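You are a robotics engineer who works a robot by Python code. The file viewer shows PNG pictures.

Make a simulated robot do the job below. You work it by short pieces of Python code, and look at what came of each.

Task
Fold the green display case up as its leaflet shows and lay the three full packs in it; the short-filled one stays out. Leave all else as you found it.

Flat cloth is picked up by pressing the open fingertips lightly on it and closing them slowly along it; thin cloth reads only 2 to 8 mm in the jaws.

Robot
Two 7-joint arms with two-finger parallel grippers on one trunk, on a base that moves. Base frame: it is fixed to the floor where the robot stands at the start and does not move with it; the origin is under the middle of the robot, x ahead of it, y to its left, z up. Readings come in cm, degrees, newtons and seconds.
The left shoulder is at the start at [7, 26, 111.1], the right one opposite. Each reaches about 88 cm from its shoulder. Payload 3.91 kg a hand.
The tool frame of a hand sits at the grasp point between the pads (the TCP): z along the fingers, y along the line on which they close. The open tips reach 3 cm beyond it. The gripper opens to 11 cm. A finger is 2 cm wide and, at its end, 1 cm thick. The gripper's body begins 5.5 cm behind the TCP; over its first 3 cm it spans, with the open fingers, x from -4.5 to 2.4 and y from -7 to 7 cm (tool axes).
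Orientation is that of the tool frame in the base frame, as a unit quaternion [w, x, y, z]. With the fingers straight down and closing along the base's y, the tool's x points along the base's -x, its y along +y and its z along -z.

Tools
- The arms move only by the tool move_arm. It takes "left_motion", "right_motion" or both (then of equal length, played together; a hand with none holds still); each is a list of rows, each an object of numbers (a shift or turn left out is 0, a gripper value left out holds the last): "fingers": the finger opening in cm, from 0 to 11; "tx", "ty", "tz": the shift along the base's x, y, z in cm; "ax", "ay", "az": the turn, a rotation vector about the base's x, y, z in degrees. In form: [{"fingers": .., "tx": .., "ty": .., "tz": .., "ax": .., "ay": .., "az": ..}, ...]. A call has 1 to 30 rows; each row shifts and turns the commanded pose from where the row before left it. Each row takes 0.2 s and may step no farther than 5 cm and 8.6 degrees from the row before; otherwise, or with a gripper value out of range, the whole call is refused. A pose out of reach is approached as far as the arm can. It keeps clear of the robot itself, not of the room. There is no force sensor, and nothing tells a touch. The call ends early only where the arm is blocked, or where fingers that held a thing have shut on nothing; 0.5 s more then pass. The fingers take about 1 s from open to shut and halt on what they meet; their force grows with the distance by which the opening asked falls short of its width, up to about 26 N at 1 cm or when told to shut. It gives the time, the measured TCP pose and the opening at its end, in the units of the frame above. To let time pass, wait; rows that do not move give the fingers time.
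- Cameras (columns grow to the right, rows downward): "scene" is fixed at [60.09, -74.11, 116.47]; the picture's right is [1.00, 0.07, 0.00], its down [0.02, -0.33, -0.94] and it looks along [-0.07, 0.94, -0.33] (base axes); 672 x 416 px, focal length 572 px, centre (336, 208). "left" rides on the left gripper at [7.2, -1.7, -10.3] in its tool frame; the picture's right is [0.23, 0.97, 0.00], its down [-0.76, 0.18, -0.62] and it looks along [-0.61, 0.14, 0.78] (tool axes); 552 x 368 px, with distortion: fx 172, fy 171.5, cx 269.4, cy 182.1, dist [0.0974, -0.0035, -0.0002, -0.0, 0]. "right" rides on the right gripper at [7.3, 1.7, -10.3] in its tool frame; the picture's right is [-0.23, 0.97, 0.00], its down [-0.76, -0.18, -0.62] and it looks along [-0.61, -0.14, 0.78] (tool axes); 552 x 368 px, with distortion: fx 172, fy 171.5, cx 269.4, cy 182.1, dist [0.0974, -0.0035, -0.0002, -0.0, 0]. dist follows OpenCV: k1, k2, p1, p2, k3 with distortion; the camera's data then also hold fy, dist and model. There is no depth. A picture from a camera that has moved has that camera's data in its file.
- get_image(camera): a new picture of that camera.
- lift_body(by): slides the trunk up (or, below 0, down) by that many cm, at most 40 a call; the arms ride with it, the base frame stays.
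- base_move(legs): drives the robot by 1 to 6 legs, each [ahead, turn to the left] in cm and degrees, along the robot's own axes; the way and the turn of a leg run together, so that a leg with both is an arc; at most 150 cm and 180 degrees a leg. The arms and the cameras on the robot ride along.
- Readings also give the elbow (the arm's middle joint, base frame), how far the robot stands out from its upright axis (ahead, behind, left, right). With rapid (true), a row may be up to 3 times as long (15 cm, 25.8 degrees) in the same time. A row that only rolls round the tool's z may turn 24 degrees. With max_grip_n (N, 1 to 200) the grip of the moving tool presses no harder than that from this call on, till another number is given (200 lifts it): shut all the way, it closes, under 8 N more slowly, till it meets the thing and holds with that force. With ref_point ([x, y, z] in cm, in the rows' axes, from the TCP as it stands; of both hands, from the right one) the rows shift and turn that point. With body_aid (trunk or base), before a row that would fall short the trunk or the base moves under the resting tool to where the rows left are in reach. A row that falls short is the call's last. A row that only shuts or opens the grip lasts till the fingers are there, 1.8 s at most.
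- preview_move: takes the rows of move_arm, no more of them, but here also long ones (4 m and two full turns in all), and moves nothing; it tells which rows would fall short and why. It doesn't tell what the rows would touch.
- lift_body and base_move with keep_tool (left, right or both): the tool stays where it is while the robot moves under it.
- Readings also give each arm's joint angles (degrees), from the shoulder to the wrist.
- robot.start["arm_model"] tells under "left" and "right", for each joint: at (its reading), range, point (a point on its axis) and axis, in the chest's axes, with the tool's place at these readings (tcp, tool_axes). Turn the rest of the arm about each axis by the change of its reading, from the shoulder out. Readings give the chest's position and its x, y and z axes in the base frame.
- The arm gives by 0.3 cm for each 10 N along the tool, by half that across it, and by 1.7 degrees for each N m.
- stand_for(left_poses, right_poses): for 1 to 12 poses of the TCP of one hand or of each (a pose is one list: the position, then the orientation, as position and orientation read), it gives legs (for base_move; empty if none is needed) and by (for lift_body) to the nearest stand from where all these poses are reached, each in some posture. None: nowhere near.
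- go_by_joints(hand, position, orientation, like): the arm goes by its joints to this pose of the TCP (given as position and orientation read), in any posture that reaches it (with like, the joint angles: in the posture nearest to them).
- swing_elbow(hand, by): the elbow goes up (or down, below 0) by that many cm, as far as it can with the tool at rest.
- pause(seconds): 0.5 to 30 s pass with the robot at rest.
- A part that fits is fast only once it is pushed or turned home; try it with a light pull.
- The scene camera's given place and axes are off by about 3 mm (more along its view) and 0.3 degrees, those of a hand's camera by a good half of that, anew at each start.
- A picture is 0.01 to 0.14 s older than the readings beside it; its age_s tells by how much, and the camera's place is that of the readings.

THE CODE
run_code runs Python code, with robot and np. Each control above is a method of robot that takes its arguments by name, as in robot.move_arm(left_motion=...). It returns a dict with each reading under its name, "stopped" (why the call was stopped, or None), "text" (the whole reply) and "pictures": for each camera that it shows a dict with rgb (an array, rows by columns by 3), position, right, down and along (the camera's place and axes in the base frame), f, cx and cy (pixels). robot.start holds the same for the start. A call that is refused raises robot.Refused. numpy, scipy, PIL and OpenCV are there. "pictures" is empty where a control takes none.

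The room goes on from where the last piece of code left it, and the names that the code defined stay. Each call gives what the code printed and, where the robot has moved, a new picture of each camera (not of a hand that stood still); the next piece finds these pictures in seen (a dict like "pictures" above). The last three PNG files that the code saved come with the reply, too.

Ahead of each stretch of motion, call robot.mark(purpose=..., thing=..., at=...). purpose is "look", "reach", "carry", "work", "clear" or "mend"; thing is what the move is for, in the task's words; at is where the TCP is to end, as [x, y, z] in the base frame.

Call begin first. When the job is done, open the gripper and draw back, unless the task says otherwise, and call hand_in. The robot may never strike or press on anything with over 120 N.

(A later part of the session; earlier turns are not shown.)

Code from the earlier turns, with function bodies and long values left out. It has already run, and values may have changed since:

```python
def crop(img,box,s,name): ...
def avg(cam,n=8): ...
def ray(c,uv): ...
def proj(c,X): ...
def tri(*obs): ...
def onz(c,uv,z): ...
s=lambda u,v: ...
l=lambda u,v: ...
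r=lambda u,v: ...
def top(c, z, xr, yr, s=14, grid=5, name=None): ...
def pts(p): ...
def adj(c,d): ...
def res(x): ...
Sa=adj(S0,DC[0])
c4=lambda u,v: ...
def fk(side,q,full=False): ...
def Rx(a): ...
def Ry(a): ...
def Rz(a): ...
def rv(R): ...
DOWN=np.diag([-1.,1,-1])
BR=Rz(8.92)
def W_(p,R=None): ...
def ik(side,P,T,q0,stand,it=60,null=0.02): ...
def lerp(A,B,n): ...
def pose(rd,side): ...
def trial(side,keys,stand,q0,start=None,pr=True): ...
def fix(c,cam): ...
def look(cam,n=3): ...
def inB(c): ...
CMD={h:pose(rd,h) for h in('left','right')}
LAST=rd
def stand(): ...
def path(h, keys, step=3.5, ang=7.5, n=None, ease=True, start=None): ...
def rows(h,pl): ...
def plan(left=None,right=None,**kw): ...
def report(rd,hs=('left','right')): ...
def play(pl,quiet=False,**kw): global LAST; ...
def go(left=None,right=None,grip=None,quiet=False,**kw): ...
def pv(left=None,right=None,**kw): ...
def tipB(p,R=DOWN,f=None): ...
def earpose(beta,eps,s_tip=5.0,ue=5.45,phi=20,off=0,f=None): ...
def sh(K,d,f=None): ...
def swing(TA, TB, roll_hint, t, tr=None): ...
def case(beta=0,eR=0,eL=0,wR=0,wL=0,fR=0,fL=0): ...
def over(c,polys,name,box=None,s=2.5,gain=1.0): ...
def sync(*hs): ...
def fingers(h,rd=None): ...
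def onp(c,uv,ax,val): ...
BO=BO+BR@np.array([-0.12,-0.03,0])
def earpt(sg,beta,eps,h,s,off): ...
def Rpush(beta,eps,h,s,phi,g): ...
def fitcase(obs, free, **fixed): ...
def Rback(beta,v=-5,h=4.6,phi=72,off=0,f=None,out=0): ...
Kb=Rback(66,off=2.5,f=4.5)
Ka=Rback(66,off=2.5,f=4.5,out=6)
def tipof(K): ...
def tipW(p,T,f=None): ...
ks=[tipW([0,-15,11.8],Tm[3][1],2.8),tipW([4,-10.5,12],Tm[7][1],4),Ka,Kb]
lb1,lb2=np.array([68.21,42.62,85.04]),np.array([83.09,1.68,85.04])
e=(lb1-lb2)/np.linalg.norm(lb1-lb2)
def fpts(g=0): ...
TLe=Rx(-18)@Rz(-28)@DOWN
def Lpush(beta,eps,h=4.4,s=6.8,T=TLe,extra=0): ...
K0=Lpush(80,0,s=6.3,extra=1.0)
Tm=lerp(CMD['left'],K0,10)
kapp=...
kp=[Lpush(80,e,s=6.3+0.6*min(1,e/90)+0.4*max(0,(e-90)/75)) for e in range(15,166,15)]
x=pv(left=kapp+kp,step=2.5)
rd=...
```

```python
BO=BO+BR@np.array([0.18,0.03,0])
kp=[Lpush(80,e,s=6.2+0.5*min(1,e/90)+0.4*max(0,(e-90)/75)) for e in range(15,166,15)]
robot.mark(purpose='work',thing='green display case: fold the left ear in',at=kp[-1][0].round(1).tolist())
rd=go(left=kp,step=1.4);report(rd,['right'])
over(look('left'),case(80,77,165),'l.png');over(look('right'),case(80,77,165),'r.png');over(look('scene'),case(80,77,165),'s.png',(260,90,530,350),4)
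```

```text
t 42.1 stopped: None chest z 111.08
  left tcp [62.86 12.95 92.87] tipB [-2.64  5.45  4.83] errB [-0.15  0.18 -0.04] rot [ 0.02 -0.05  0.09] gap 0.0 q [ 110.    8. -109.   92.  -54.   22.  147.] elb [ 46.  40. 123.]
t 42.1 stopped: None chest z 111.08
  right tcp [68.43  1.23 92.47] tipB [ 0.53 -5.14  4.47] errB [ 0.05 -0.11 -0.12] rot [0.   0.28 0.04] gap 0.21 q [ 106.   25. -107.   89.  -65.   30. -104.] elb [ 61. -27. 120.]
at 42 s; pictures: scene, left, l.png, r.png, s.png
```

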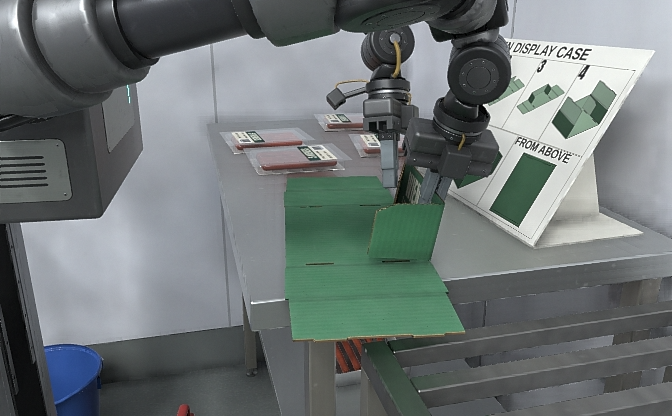

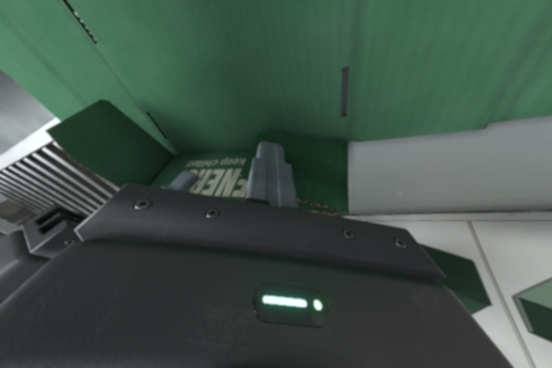

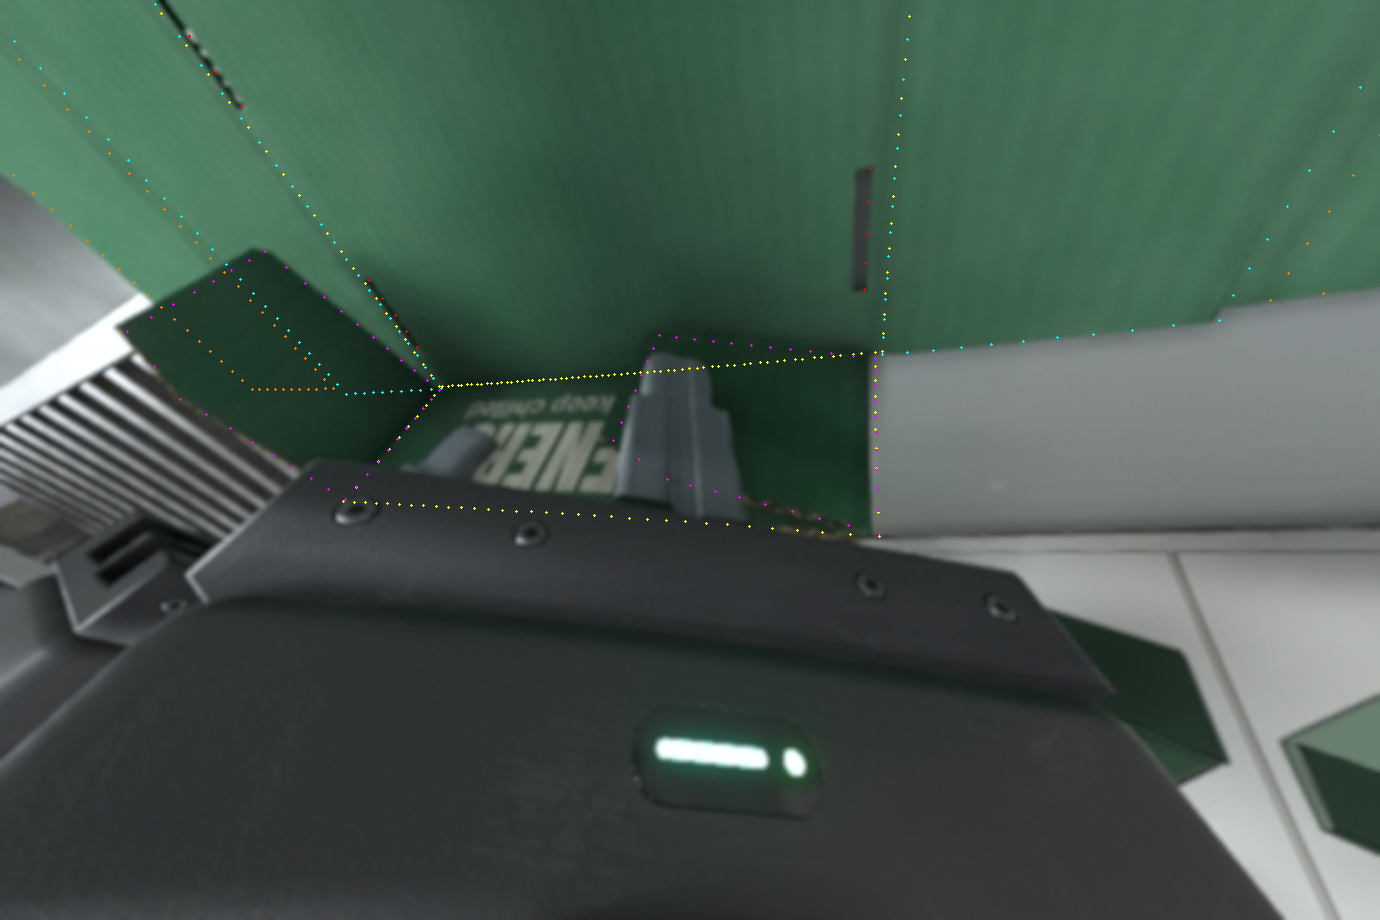

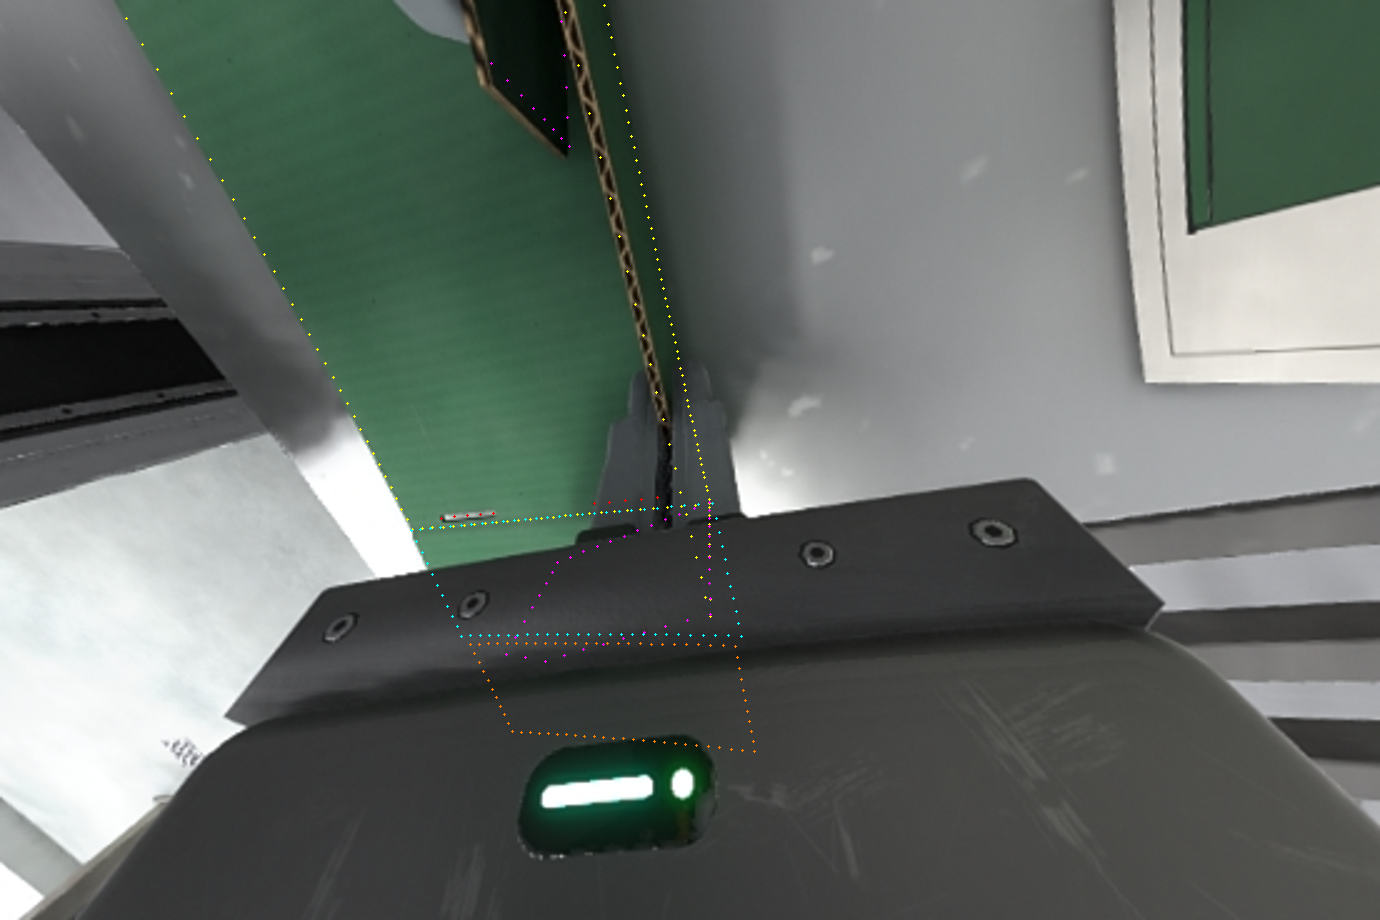

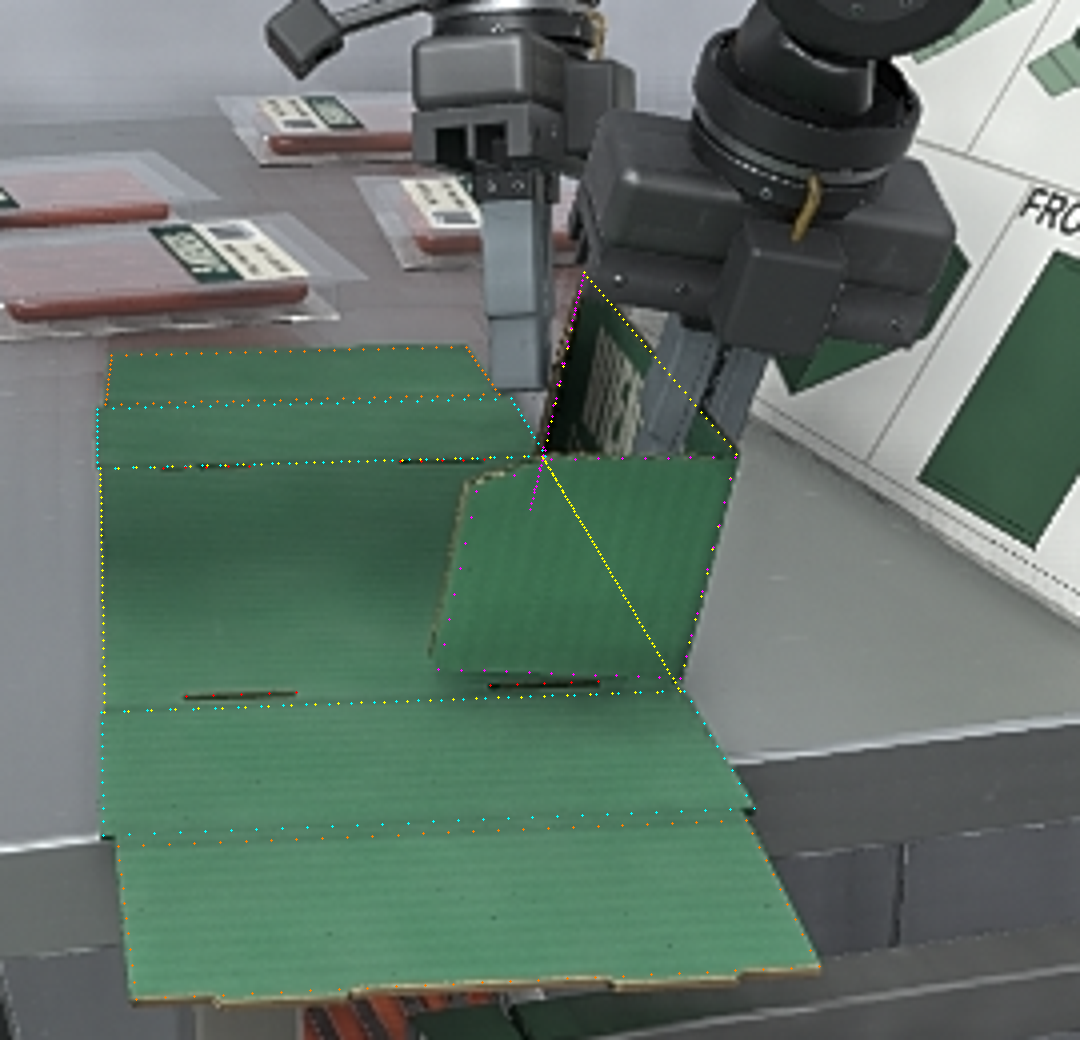

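```python
def U(a):return np.array([np.cos(np.radians(a)),np.sin(np.radians(a))])
def side(sg,u,low,tau,g):
    # low: (outward, up) of the outer finger's pad tip, from the base crease
    c=np.array(low,float)+g/2*U(180-tau)
    return tipB([u,sg*(12.05+c[0]),c[1]],Rx(-sg*tau)@DOWN,g)
def crease(th,psi):return 8.3*U(th)+0.7*U((th+psi)/2)
def fork(sg,u,th,psi,d,g):return side(sg,u,crease(th,psi)+d*U(psi)+0.15*U(psi-90),90-psi,g)
def turnabout(K,pB,RB):
    Q=BR@RB@BR.T;o=W_(pB);return (o+Q@(K[0]-o),Q@K[1],None)
Rhold=(CMD['right'][0].copy(),CMD['right'][1].copy(),None)
Rtip=turnabout(Rhold,[0,-12.5,-0.15],Rx(4))
Kpre=side(1,-4.5,(18.8,1.3),45,4)
Tm=lerp(CMD['left'],Kpre,10)
ks1=[tipW([-5.6,8,5.3],Tm[0][1],0),tipW([-6.5,12.5,5.5],Tm[1][1],0),tipW([-6,17.5,6],Tm[3][1],0.0)]
ks2=[tipW([-5,25,6.8],Tm[7][1],3),sh(Kpre,[0,0.2,2.8]),Kpre]
kf=[side(1,-4.5,(15.6,1.5),45,4),side(1,-4.5,(14.8,4.2),45,3.5),fork(1,-4.5,22,45,6,2.2),fork(1,-4.5,35,53,4,1.3),fork(1,-4.5,55,66,3.6,0.6),fork(1,-4.5,75,80,3.6,0.6),fork(1,-4.5,91,91,3.6,0.6)]
trial('left',ks1+ks2+kf,stand(),LAST['left_joint angles'])
x=pv(left=ks1+ks2+kf,step=2.5)
if 'every row' in x['text']:
    robot.mark(purpose='reach',thing='green display case: left side wall',at=Kpre[0].round(1).tolist())
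    pl=plan(left=ks1+ks2,step=2.5);n=len(pl['left']);pr=path('right',[Rtip],n=5)
    pl['right']=[(Rhold[0],Rhold[1],0)]*(n-8)+pr+[pr[-1]]*3
    play(pl)
    Pc={k:(p-[0,-12.5,-0.15])@Rx(4).T+[0,-12.5,-0.15] for k,p in case(80,77,82).items()}
    L7=look('left');S7=look('scene');over(L7,Pc,'l.png');over(S7,Pc,'s.png',(260,90,530,350),4)
```

```text
[59.6 15.1 93.3] [ 109.   16. -105.  102.  -56.   18.  152.] err 0.0 0.0 elbow [ 45.  44. 122.] j5 [ 56.  24. 118.]
   [58.  19.6 93.4] [ 107.   25. -103.  107.  -56.   19.  151.] err 0.0 0.0 elbow [ 42.  49. 121.] j5 [ 54.  29. 118.]
   [57.7 24.9 93.8] [ 105.   34. -101.  107.  -56.   22.  148.] err 0.0 0.0 elbow [ 39.  54. 119.] j5 [ 54.  36. 117.]
   [57.4 32.9 94.3] [101.  47. -99. 102. -54.  31. 145.] err 0.0 0.0 elbow [ 32.  60. 116.] j5 [ 52.  47. 115.]
   [57.1 37.7 92.8] [ 97.  53. -98.  98. -53.  36. 142.] err 0.0 0.0 elbow [ 29.  62. 114.] j5 [ 51.  53. 113.]
   [57.1 37.5 90. ] [ 93.  53. -98.  97. -52.  34. 140.] err 0.0 0.0 elbow [ 30.  62. 112.] j5 [ 51.  53. 110.]
   [57.6 34.4 90.2] [ 92.  50. -95. 100. -51.  31. 144.] err 0.0 0.0 elbow [ 31.  61. 112.] j5 [ 52.  50. 110.]
   [57.7 33.8 92.7] [ 93.  50. -92. 101. -54.  31. 147.] err 0.0 0.0 elbow [ 31.  61. 112.] j5 [ 52.  50. 112.]
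   [58.  32.1 95.7] [ 95.  49. -89. 102. -56.  31. 151.] err 0.0 0.0 elbow [ 32.  60. 114.] j5 [ 52.  48. 115.]
   [58.4 29.2 96.3] [ 99.  43. -89. 103. -61.  26. 156.] err 0.0 0.0 elbow [ 35.  58. 116.] j5 [ 53.  43. 118.]
   [59.  25.8 98.7] [106.  32. -92. 102. -70.  24. 163.] err 0.0 0.0 elbow [ 39.  53. 121.] j5 [ 54.  35. 123.]
   [ 59.6  21.5 100.4] [114.  17. -97.  97. -77.  25. 168.] err 0.0 0.0 elbow [ 43.  44. 126.] j5 [ 56.  25. 126.]
   [ 60.2  17.8 100.8] [ 120.    4. -104.   89.  -79.   29.  169.] err 0.0 0.0 elbow [ 44.  36. 129.] j5 [ 57.  16. 127.]
26 rows: every row is in reach
t 45.6 stopped: None chest z 111.25
  left tcp [57.02 37.98 89.95] tipB [-4.52 29.88  2.65] errB [-0.03  0.45 -0.08] rot [-0.18 -0.3  -0.1 ] gap 3.99 q [  99.   53. -109.   98.  -43.   36.  142.] elb [ 30.  62. 114.]
  right tcp [68.57  0.76 92.78] tipB [ 0.62 -5.45  4.84] errB [ 0.12 -0.05 -0.25] rot [-0.39 -0.02 -0.11] gap 0.21 q [ 106.   28. -106.   91.  -63.   30. -105.] elb [ 61. -29. 120.]
at 46 s; pictures: scene, right, left, l.png, s.png
```

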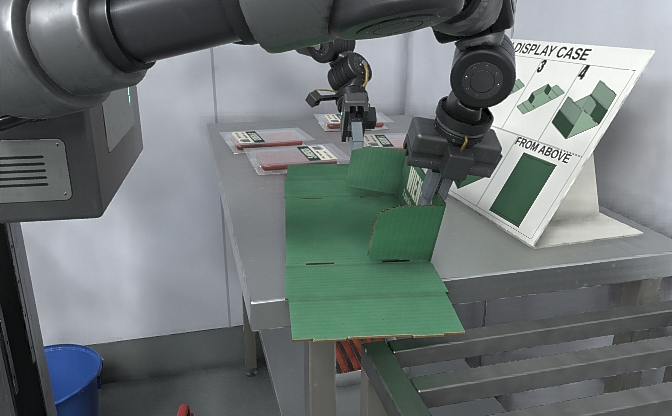

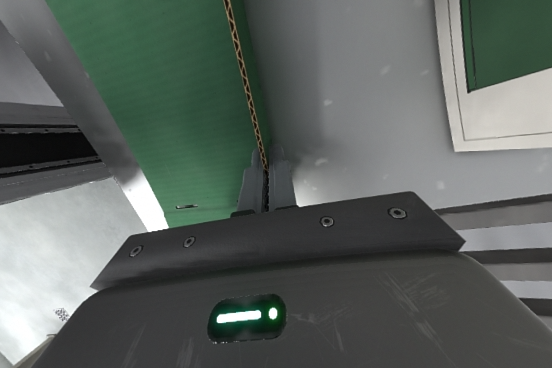

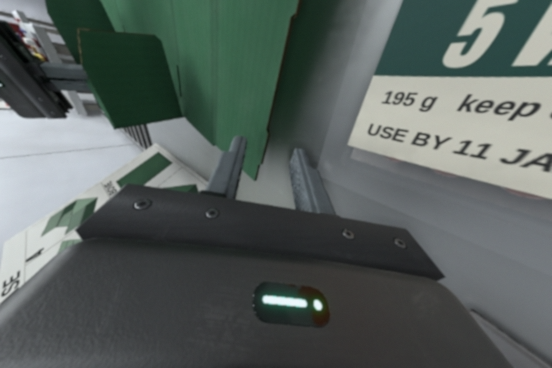

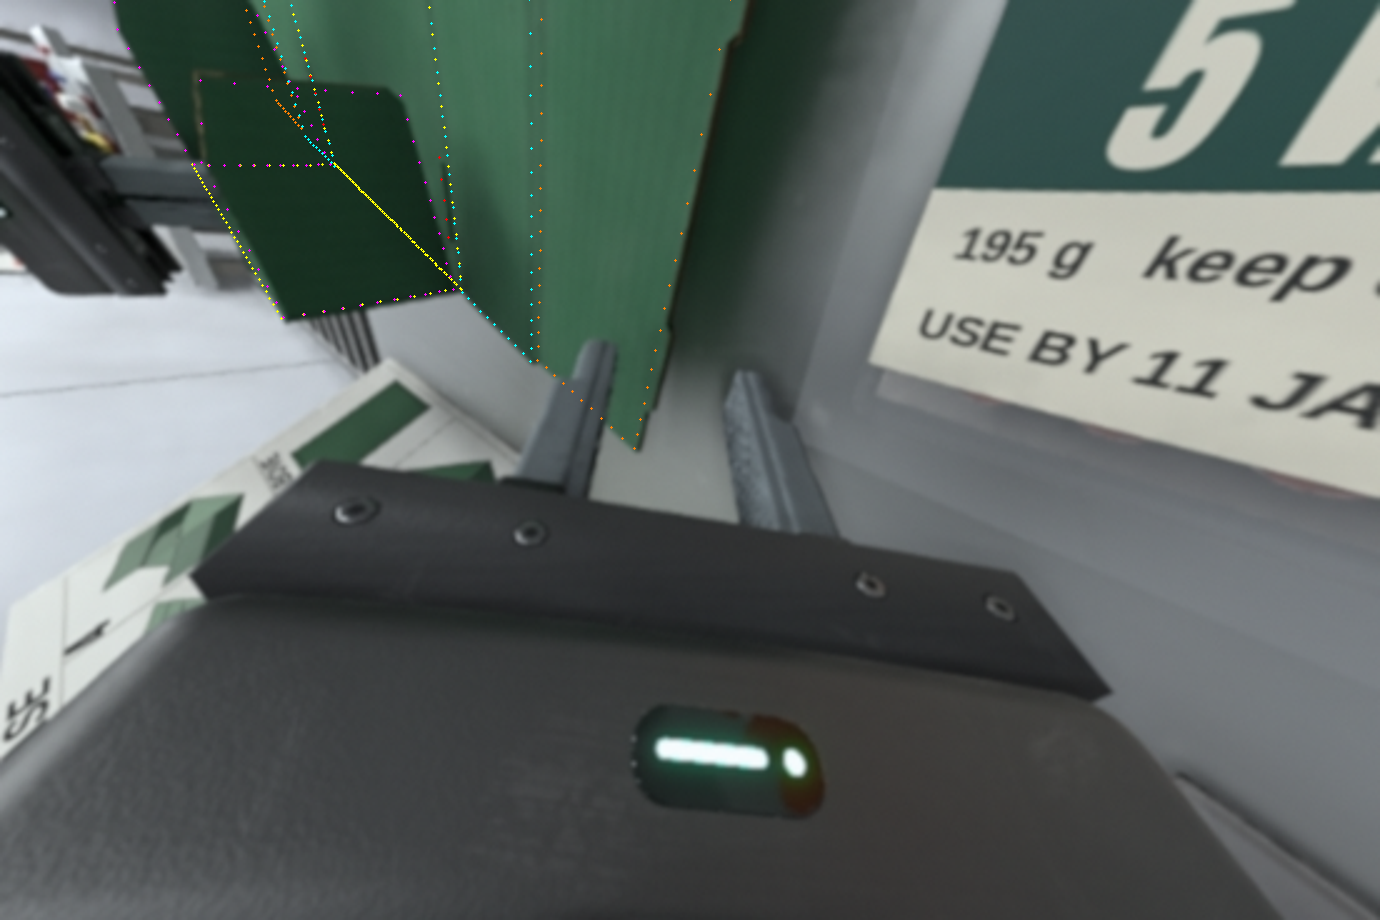

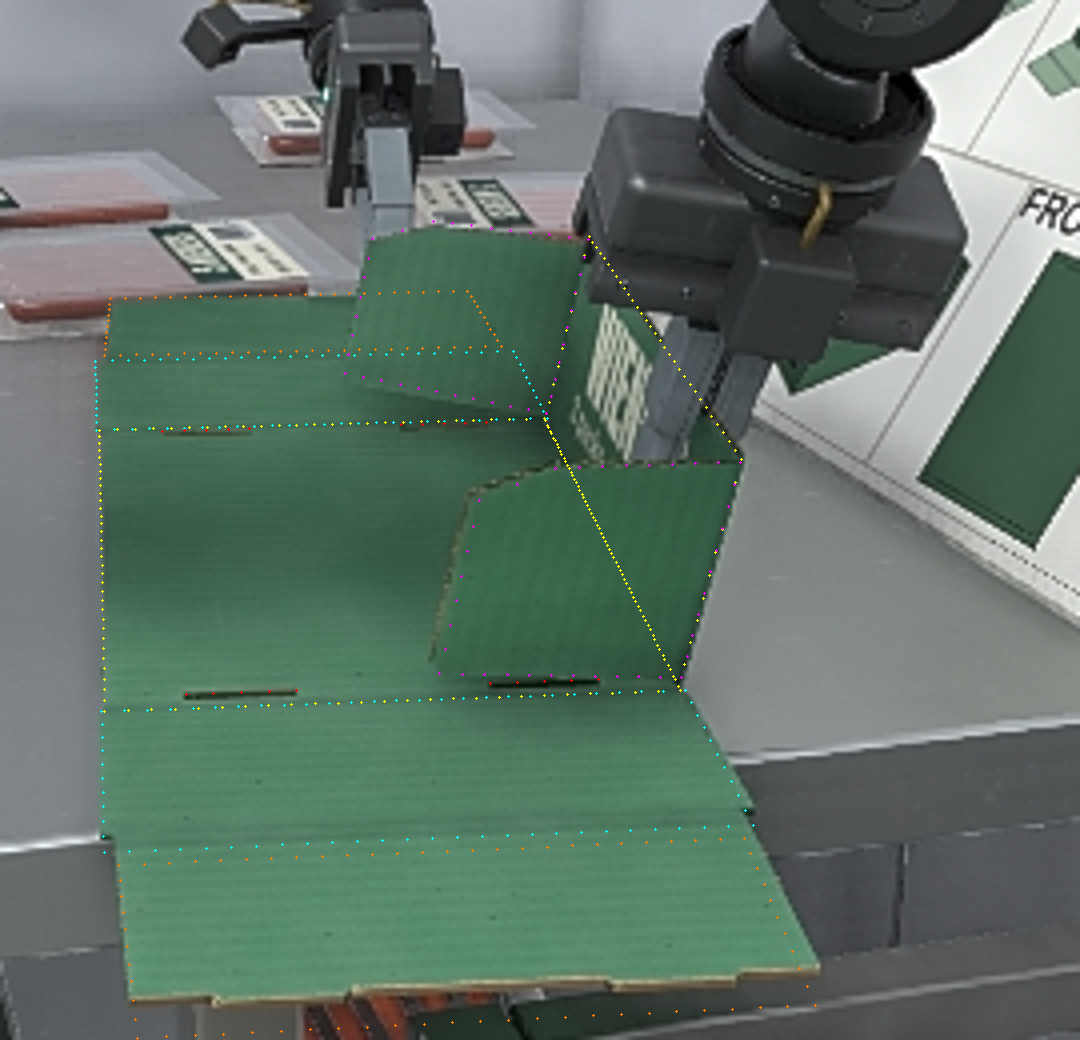

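```python
def nudge(h,dB):CMD[h]=(CMD[h][0]+BR@np.array(dB,float),CMD[h][1])
nudge('left',[-0.05,0.3,-0.04])
kf=[side(1,-4.5,(15.6,1.5),45,4),side(1,-4.5,(14.8,4.2),45,3.5),fork(1,-4.5,22,45,6,2.2),fork(1,-4.5,35,53,4,1.3)]
kg=[fork(1,-4.5,45,60,3.6,0.6),fork(1,-4.5,60,70,3.6,0.6),fork(1,-4.5,75,80,3.6,0.6),fork(1,-4.5,90,90,3.6,0.6)]
robot.mark(purpose='work',thing='green display case: fold the left side wall up',at=kg[-1][0].round(1).tolist())
pl=plan(left=kf+kg,step=1.3,ang=6);n=len(pl['left']);pr=path('right',[Rhold],n=4)
pl['left']=[(p,t,f if f>1.25 else 0.6) for p,t,f in pl['left']]
pl['right']=[(Rtip[0],Rtip[1],0)]*4+pr+[pr[-1]]*(n-8);print(n)
play(pl)
Pc=case(80,77,90,wL=88)
L7=look('left');S7=look('scene');over(L7,Pc,'l.png');over(S7,Pc,'s.png',(260,60,530,350),4)
```

```text
23
t 50.9 stopped: None chest z 111.21
  left tcp [ 60.07  18.02 100.85] tipB [-4.61 11.81 12.66] errB [-0.11 -0.08  0.06] rot [-0.23  0.02  0.26] gap 0.55 q [ 123.    4. -109.   92.  -72.   32.  172.] elb [ 43.  36. 131.]
  right tcp [68.48  1.23 92.43] tipB [ 0.58 -5.15  4.43] errB [ 0.1  -0.12 -0.16] rot [-0.05  0.36  0.15] gap 0.22 q [ 106.   25. -107.   89.  -66.   31. -105.] elb [ 61. -27. 120.]
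at 51 s; pictures: scene, right, left, l.png, s.png
```

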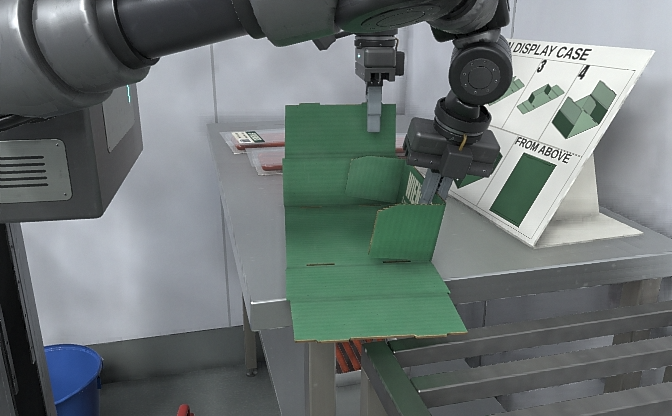

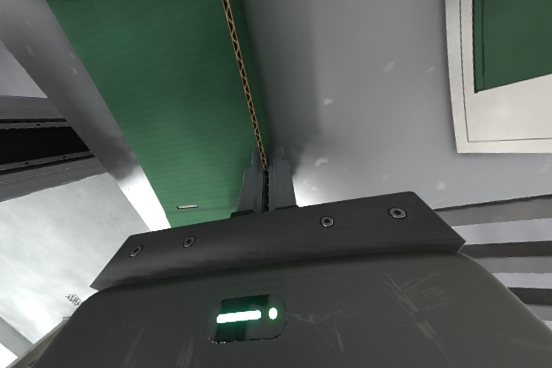

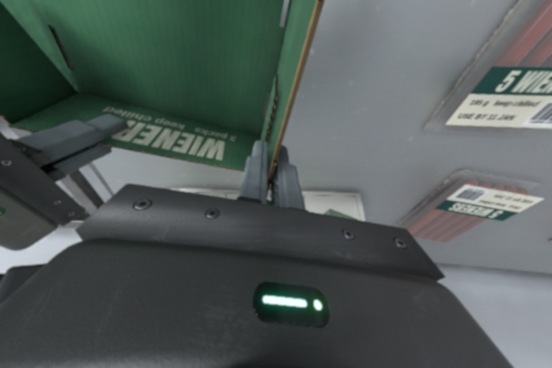

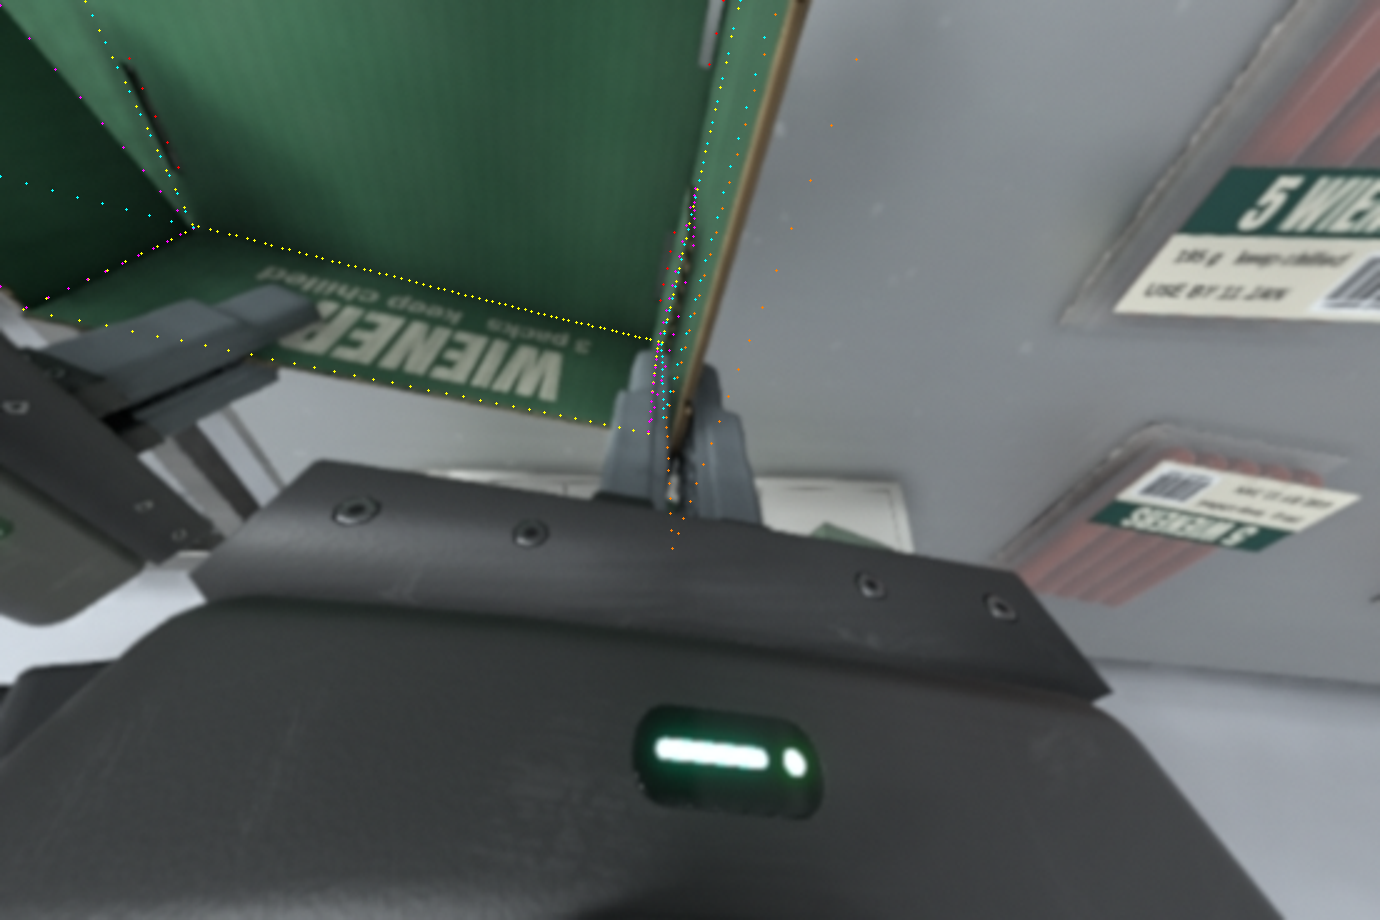

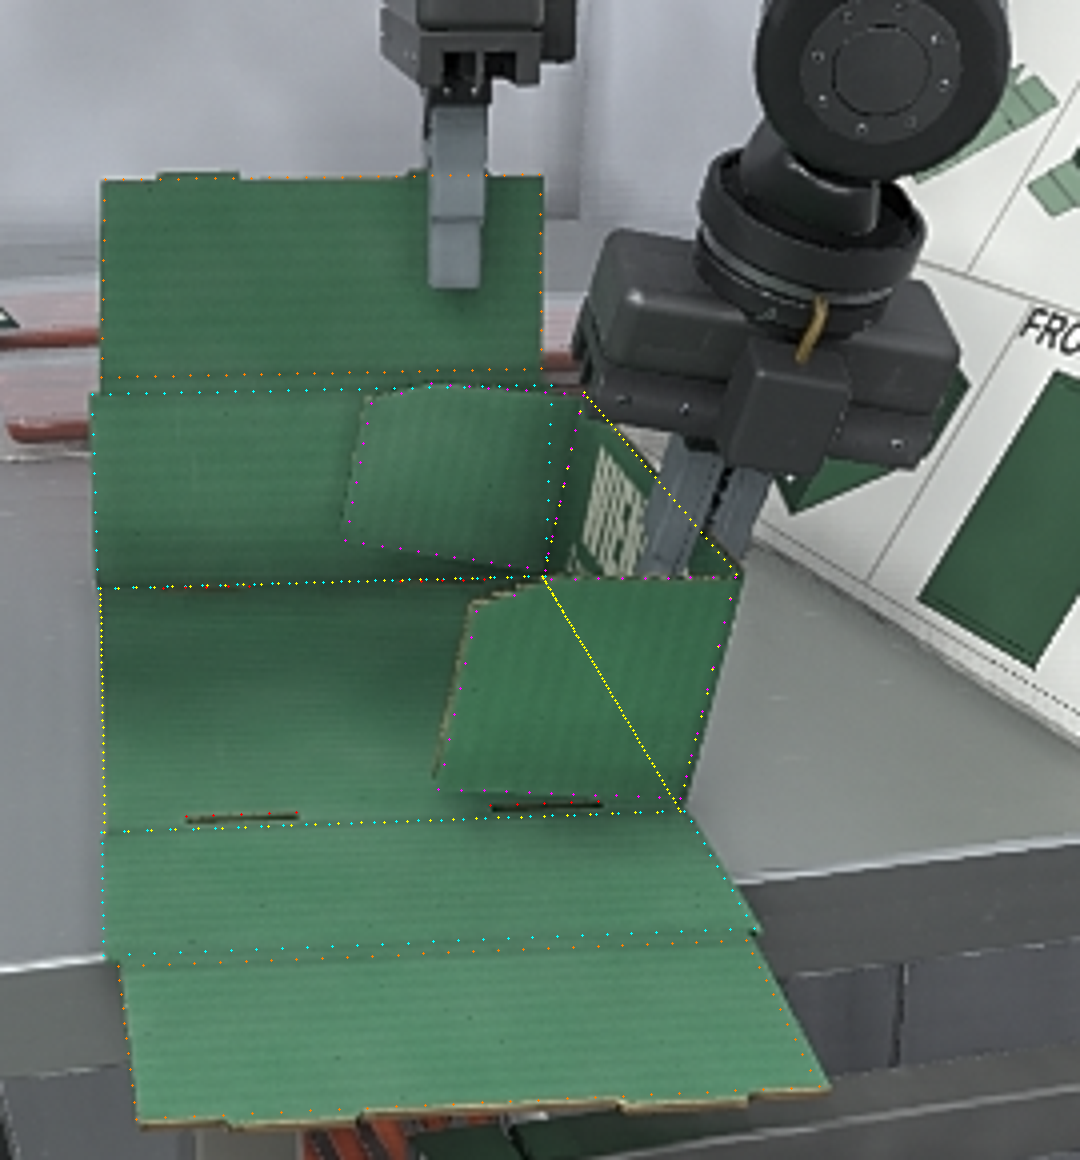

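```python
def Lback(beta,f=None,out=0,off=-0.05):return Rback(beta,v=5.5,h=4.4,phi=105,off=off,f=f,out=out)
Kb=Lback(80,3);Ka=Lback(80,3,out=5.5)
Tm=lerp(CMD['left'],Ka,10)
ks=[tipW([-4.5,12.6,16],CMD['left'][1],2.5),tipW([-3.8,12.0,18.6],Tm[0][1],3),tipW([-0.5,9,17],Tm[5][1],3),tipW([1.7,7.4,12.5],Tm[8][1],3),Ka]
print([tipof(k) for k in ks+[Kb]])
trial('left',ks+[Kb,Lback(90)],stand(),LAST['left_joint angles'])
x=pv(left=ks+[Kb],step=2.5)
if 'every row' in x['text']:
    robot.mark(purpose='reach',thing='green display case: back wall',at=Kb[0].round(1).tolist())
    go(left=ks,step=2.5)
    Pc=case(80,77,85,wL=47,fL=10)
    L8=look('left');S8=look('scene');over(L8,Pc,'l.png');over(S8,Pc,'s.png',(260,60,530,350),4)
```

```text
[array([-4.5, 12.6, 16. ]), array([-3.8, 12. , 18.6]), array([-0.5,  9. , 17. ]), array([ 1.7,  7.4, 12.5]), array([1.47, 6.92, 9.64]), array([0.54, 5.5 , 4.41])]
   [ 60.1  18.8 104.2] [ 126.    5. -109.   90.  -75.   36.  169.] err 0.0 0.0 elbow [ 42.  36. 133.] j5 [ 56.  17. 129.]
   [ 60.8  18.4 106.8] [ 129.    4. -110.   86.  -73.   40.  158.] err 0.0 0.0 elbow [ 41.  36. 134.] j5 [ 56.  17. 132.]
   [ 64.6  16.5 105.1] [ 126.    3. -117.   78.  -61.   46.  114.] err 0.0 0.0 elbow [ 43.  35. 132.] j5 [ 60.  19. 130.]
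   [ 67.3  15.4 100.6] [ 120.   -1. -123.   70.  -53.   52.   86.] err 0.0 0.0 elbow [ 45.  33. 129.] j5 [ 64.  20. 125.]
   [67.2 15.  97.7] [ 117.   -2. -124.   69.  -52.   52.   78.] err 0.0 0.0 elbow [ 46.  33. 127.] j5 [ 65.  20. 122.]
   [66.5 13.4 92.5] [ 111.   -2. -121.   71.  -52.   44.   79.] err 0.0 0.0 elbow [ 48.  33. 124.] j5 [ 65.  19. 117.]
   [65.3 13.2 92.6] [ 112.    4. -115.   85.  -52.   27.   83.] err 0.0 0.0 elbow [ 47.  36. 124.] j5 [ 61.  19. 118.]
19 rows: every row is in reach
t 54.7 stopped: None chest z 111.26
  left tcp [67.3  15.13 97.73] tipB [1.57 7.06 9.69] errB [0.11 0.14 0.05] rot [-0.18  0.11 -0.13] gap 3.0 q [ 119.   -2. -128.   71.  -45.   53.   82.] elb [ 46.  33. 128.]
at 55 s; pictures: scene, left, l.png, s.png
```

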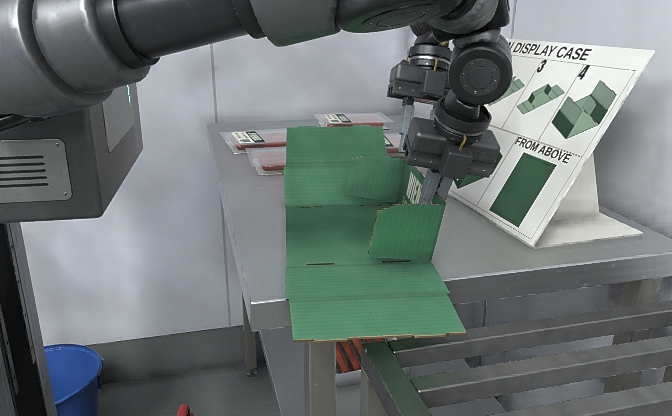

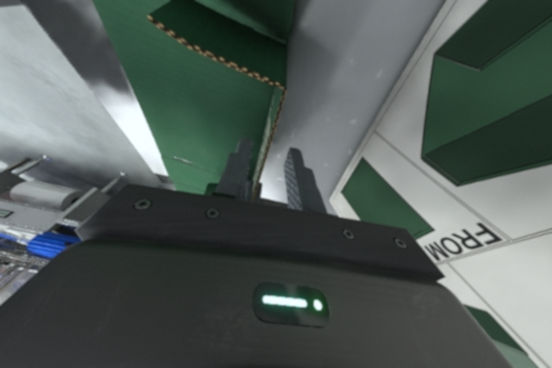

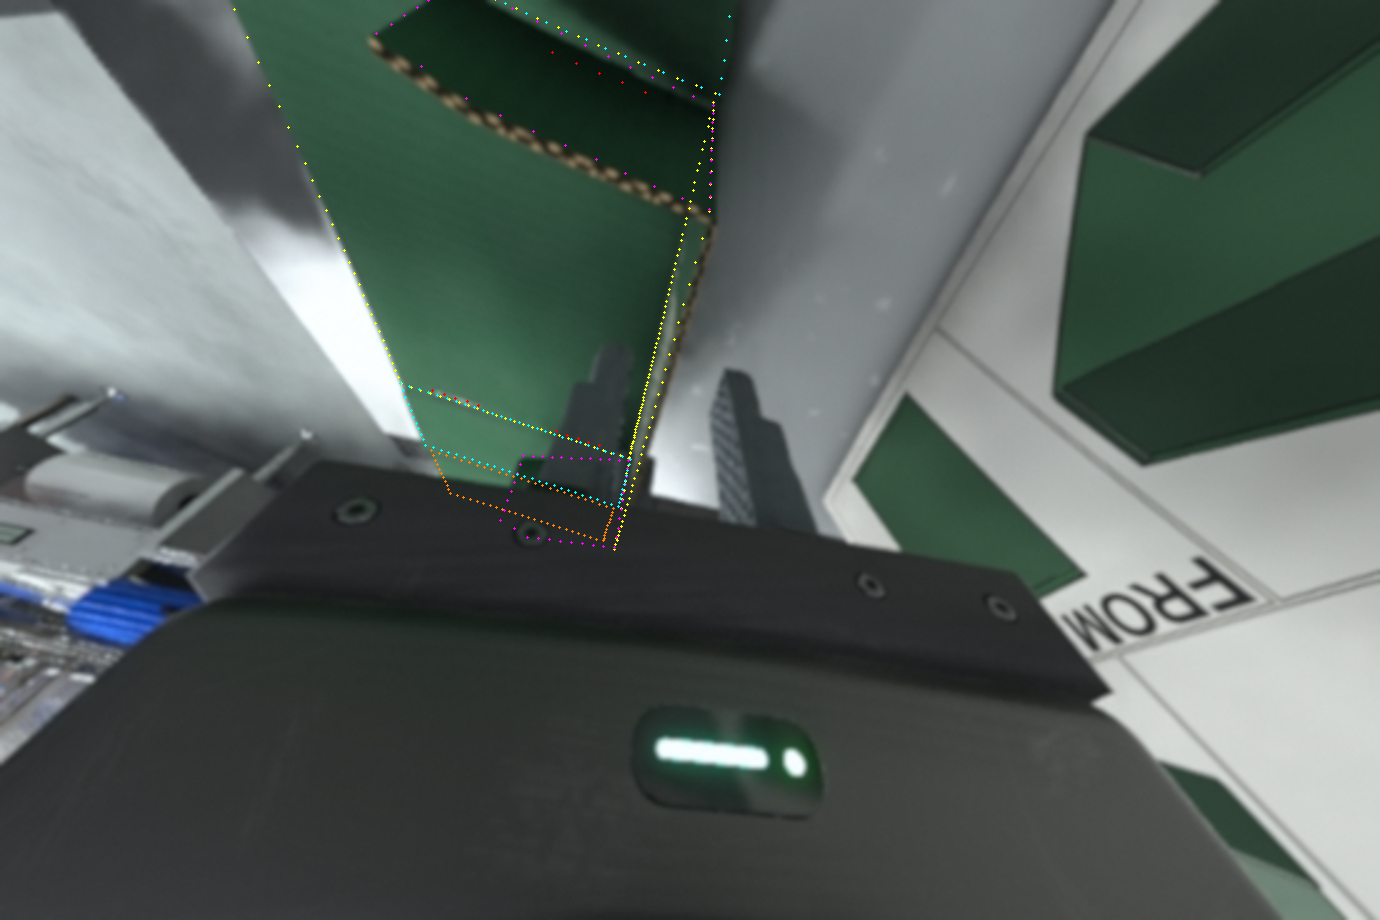

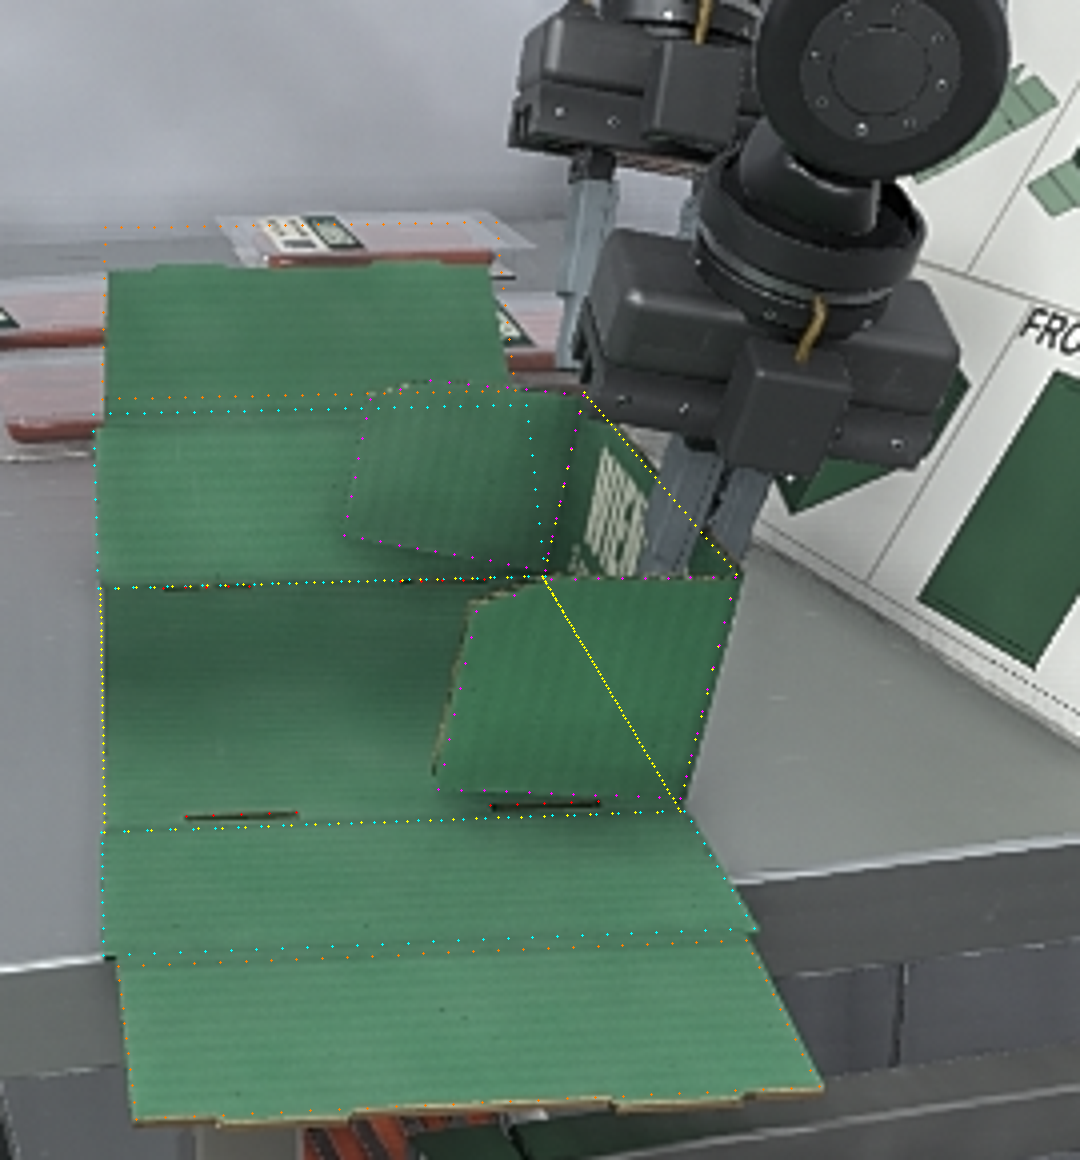

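```python
def side(sg,u,low,tau,g,yaw=None):
    yaw=(0 if sg>0 else 180) if yaw is None else yaw
    c=np.array(low,float)+g/2*U(180-tau)
    return tipB([u,sg*(12.05+c[0]),c[1]],Rx(-sg*tau)@Rz(yaw)@DOWN,g)
def sideU(sg,u,up,tau,g,yaw=None):return side(sg,u,np.array(up,float)-(g+0.4)*U(180-tau),tau,g,yaw)
uR=-10
Kpre=sideU(-1,uR,(19,-1.1),62,1.3)
Kup=Rback(80,out=6.5,f=3)
Tm=[swing(Kup[1],Kpre[1],90,t) for t in np.linspace(0,1,11)]
kR=[Rback(80,out=0.5,f=2),Kup,tipW([-0.5,-15,12.5],Tm[3],2),tipW([-5,-25,9.5],Tm[7],1.3),tipW([-9,-31.5,3],Tm[10],1.3),Kpre]
k1=[sideU(-1,uR,*a) for a in[((14.8,-0.8),62,1.3),((14,2.5),62,3),((12.6,6),61,5.5),((10.4,9.2),60,7.5),((7.5,11.5),60,8),((4.4,12.7),60,8),((1.5,12.9),60,8)]]
k2=[side(-1,uR,*a) for a in[((1.8,6.3),54,7.6),((0.3,6.5),40,7),((0.3,6.5),20,6.3),((0.25,6),0,5.3),((0.25,4),0,4),((0.25,2.5),0,2.6)]]
trial('right',kR+k1+k2,stand(),LAST['right_joint angles'])
x=pv(right=kR+k1+k2,step=3)
if 'every row' in x['text']:
    go(left=[Lback(80,2.6)],step=2,quiet=True);go(left=[Lback(80,0)],n=1,grip=26)
    robot.mark(purpose='reach',thing='green display case: right side wall',at=Kpre[0].round(1).tolist())
    go(right=kR,step=3.2)
    Pc=case(80,77,85,wL=38,fL=7)
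    R8=look('right');S8=look('scene');over(R8,Pc,'r.png');over(S8,Pc,'s.png',(260,60,530,400),3.5)
```

```text
[68.6  1.2 93.1] [ 107.   25. -108.   89.  -65.   31. -105.] err 0.0 0.0 elbow [ 61. -27. 121.] j5 [ 70.  -6. 118.]
   [69.9 -0.4 98.7] [ 114.   25. -109.   85.  -68.   38. -108.] err 0.0 0.0 elbow [ 60. -27. 125.] j5 [ 71.  -7. 123.]
   [ 68.9  -9.3 100.2] [ 112.   46. -103.   97.  -66.   38.  -86.] err 0.0 0.0 elbow [ 56. -40. 121.] j5 [ 69. -21. 123.]
   [ 65.9 -20.6  96.7] [102.  71. -98. 104. -58.  43. -64.] err 0.0 0.0 elbow [ 48. -52. 114.] j5 [ 66. -37. 115.]
   [ 62.9 -28.1  89.6] [  87.   82. -100.  100.  -44.   53.  -52.] err 0.0 0.0 elbow [ 41. -56. 110.] j5 [ 62. -47. 105.]
   [ 61.9 -28.3  84.6] [  80.   81. -102.   98.  -37.   51.  -55.] err 0.0 0.0 elbow [ 42. -56. 109.] j5 [ 61. -47. 100.]
   [ 61.2 -24.1  84.9] [  78.   80. -100.  105.  -32.   45.  -48.] err 0.0 0.0 elbow [ 42. -56. 109.] j5 [ 61. -44. 100.]
   [ 61.2 -23.7  87.4] [ 80.  81. -97. 107. -35.  45. -46.] err 0.0 0.0 elbow [ 42. -56. 109.] j5 [ 60. -44. 102.]
   [ 61.  -22.9  89.9] [ 82.  82. -95. 110. -38.  44. -42.] err 0.0 0.0 elbow [ 41. -56. 110.] j5 [ 60. -43. 105.]
   [ 60.8 -21.3  92.3] [ 84.  82. -92. 114. -40.  41. -37.] err 0.0 0.0 elbow [ 42. -56. 110.] j5 [ 60. -42. 107.]
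   [ 60.4 -18.5  94.4] [ 85.  80. -89. 117. -39.  38. -31.] err 0.0 0.0 elbow [ 43. -56. 110.] j5 [ 59. -39. 109.]
   [ 59.9 -15.5  95.6] [ 86.  77. -88. 121. -38.  34. -26.] err 0.0 0.0 elbow [ 44. -55. 111.] j5 [ 59. -37. 110.]
   [ 59.4 -12.6  95.8] [ 85.  74. -87. 123. -36.  30. -22.] err 0.0 0.0 elbow [ 46. -54. 110.] j5 [ 59. -34. 110.]
   [58.8 -8.4 96.3] [ 89.  67. -86. 126. -41.  21. -15.] err 0.0 0.0 elbow [ 50. -51. 111.] j5 [ 59. -29. 112.]
   [58.4 -5.9 96.2] [ 96.  57. -86. 128. -55.  15.  -5.] err 0.0 0.0 elbow [ 54. -46. 114.] j5 [ 59. -23. 117.]
   [58.2 -4.8 95.6] [106.  42. -91. 127. -70.  14.   5.] err 0.0 0.0 elbow [ 58. -38. 119.] j5 [ 58. -14. 120.]
   [58.1 -4.  94.2] [ 113.   26. -102.  122.  -77.   17.   11.] err 0.0 0.0 elbow [ 60. -28. 125.] j5 [ 56.  -5. 121.]
   [58.2 -4.7 92.2] [ 113.   26. -107.  123.  -73.   14.   11.] err 0.0 0.0 elbow [ 60. -28. 125.] j5 [ 56.  -5. 119.]
   [58.3 -5.4 90.7] [ 113.   26. -110.  124.  -71.   12.   11.] err 0.0 0.0 elbow [ 60. -28. 124.] j5 [ 57.  -6. 117.]
39 rows: every row is in reach
t 57.5 stopped: None chest z 111.26
  left tcp [66.58 13.48 92.43] tipB [0.6  5.54 4.39] errB [ 0.07  0.05 -0.02] rot [-0.08  0.21  0.01] gap 0.24 q [ 113.   -2. -126.   73.  -44.   46.   83.] elb [ 47.  33. 125.]
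t 62.5 stopped: None chest z 111.25
  right tcp [ 61.88 -28.6   84.5 ] tipB [-10.06 -31.87  -2.11] errB [-0.05 -0.33 -0.07] rot [-0.16  0.09  0.09] gap 1.34 q [ 76.  81. -97.  98. -39.  51. -56.] elb [ 42. -56. 109.]
at 63 s; pictures: scene, right, left, r.png, s.png
```

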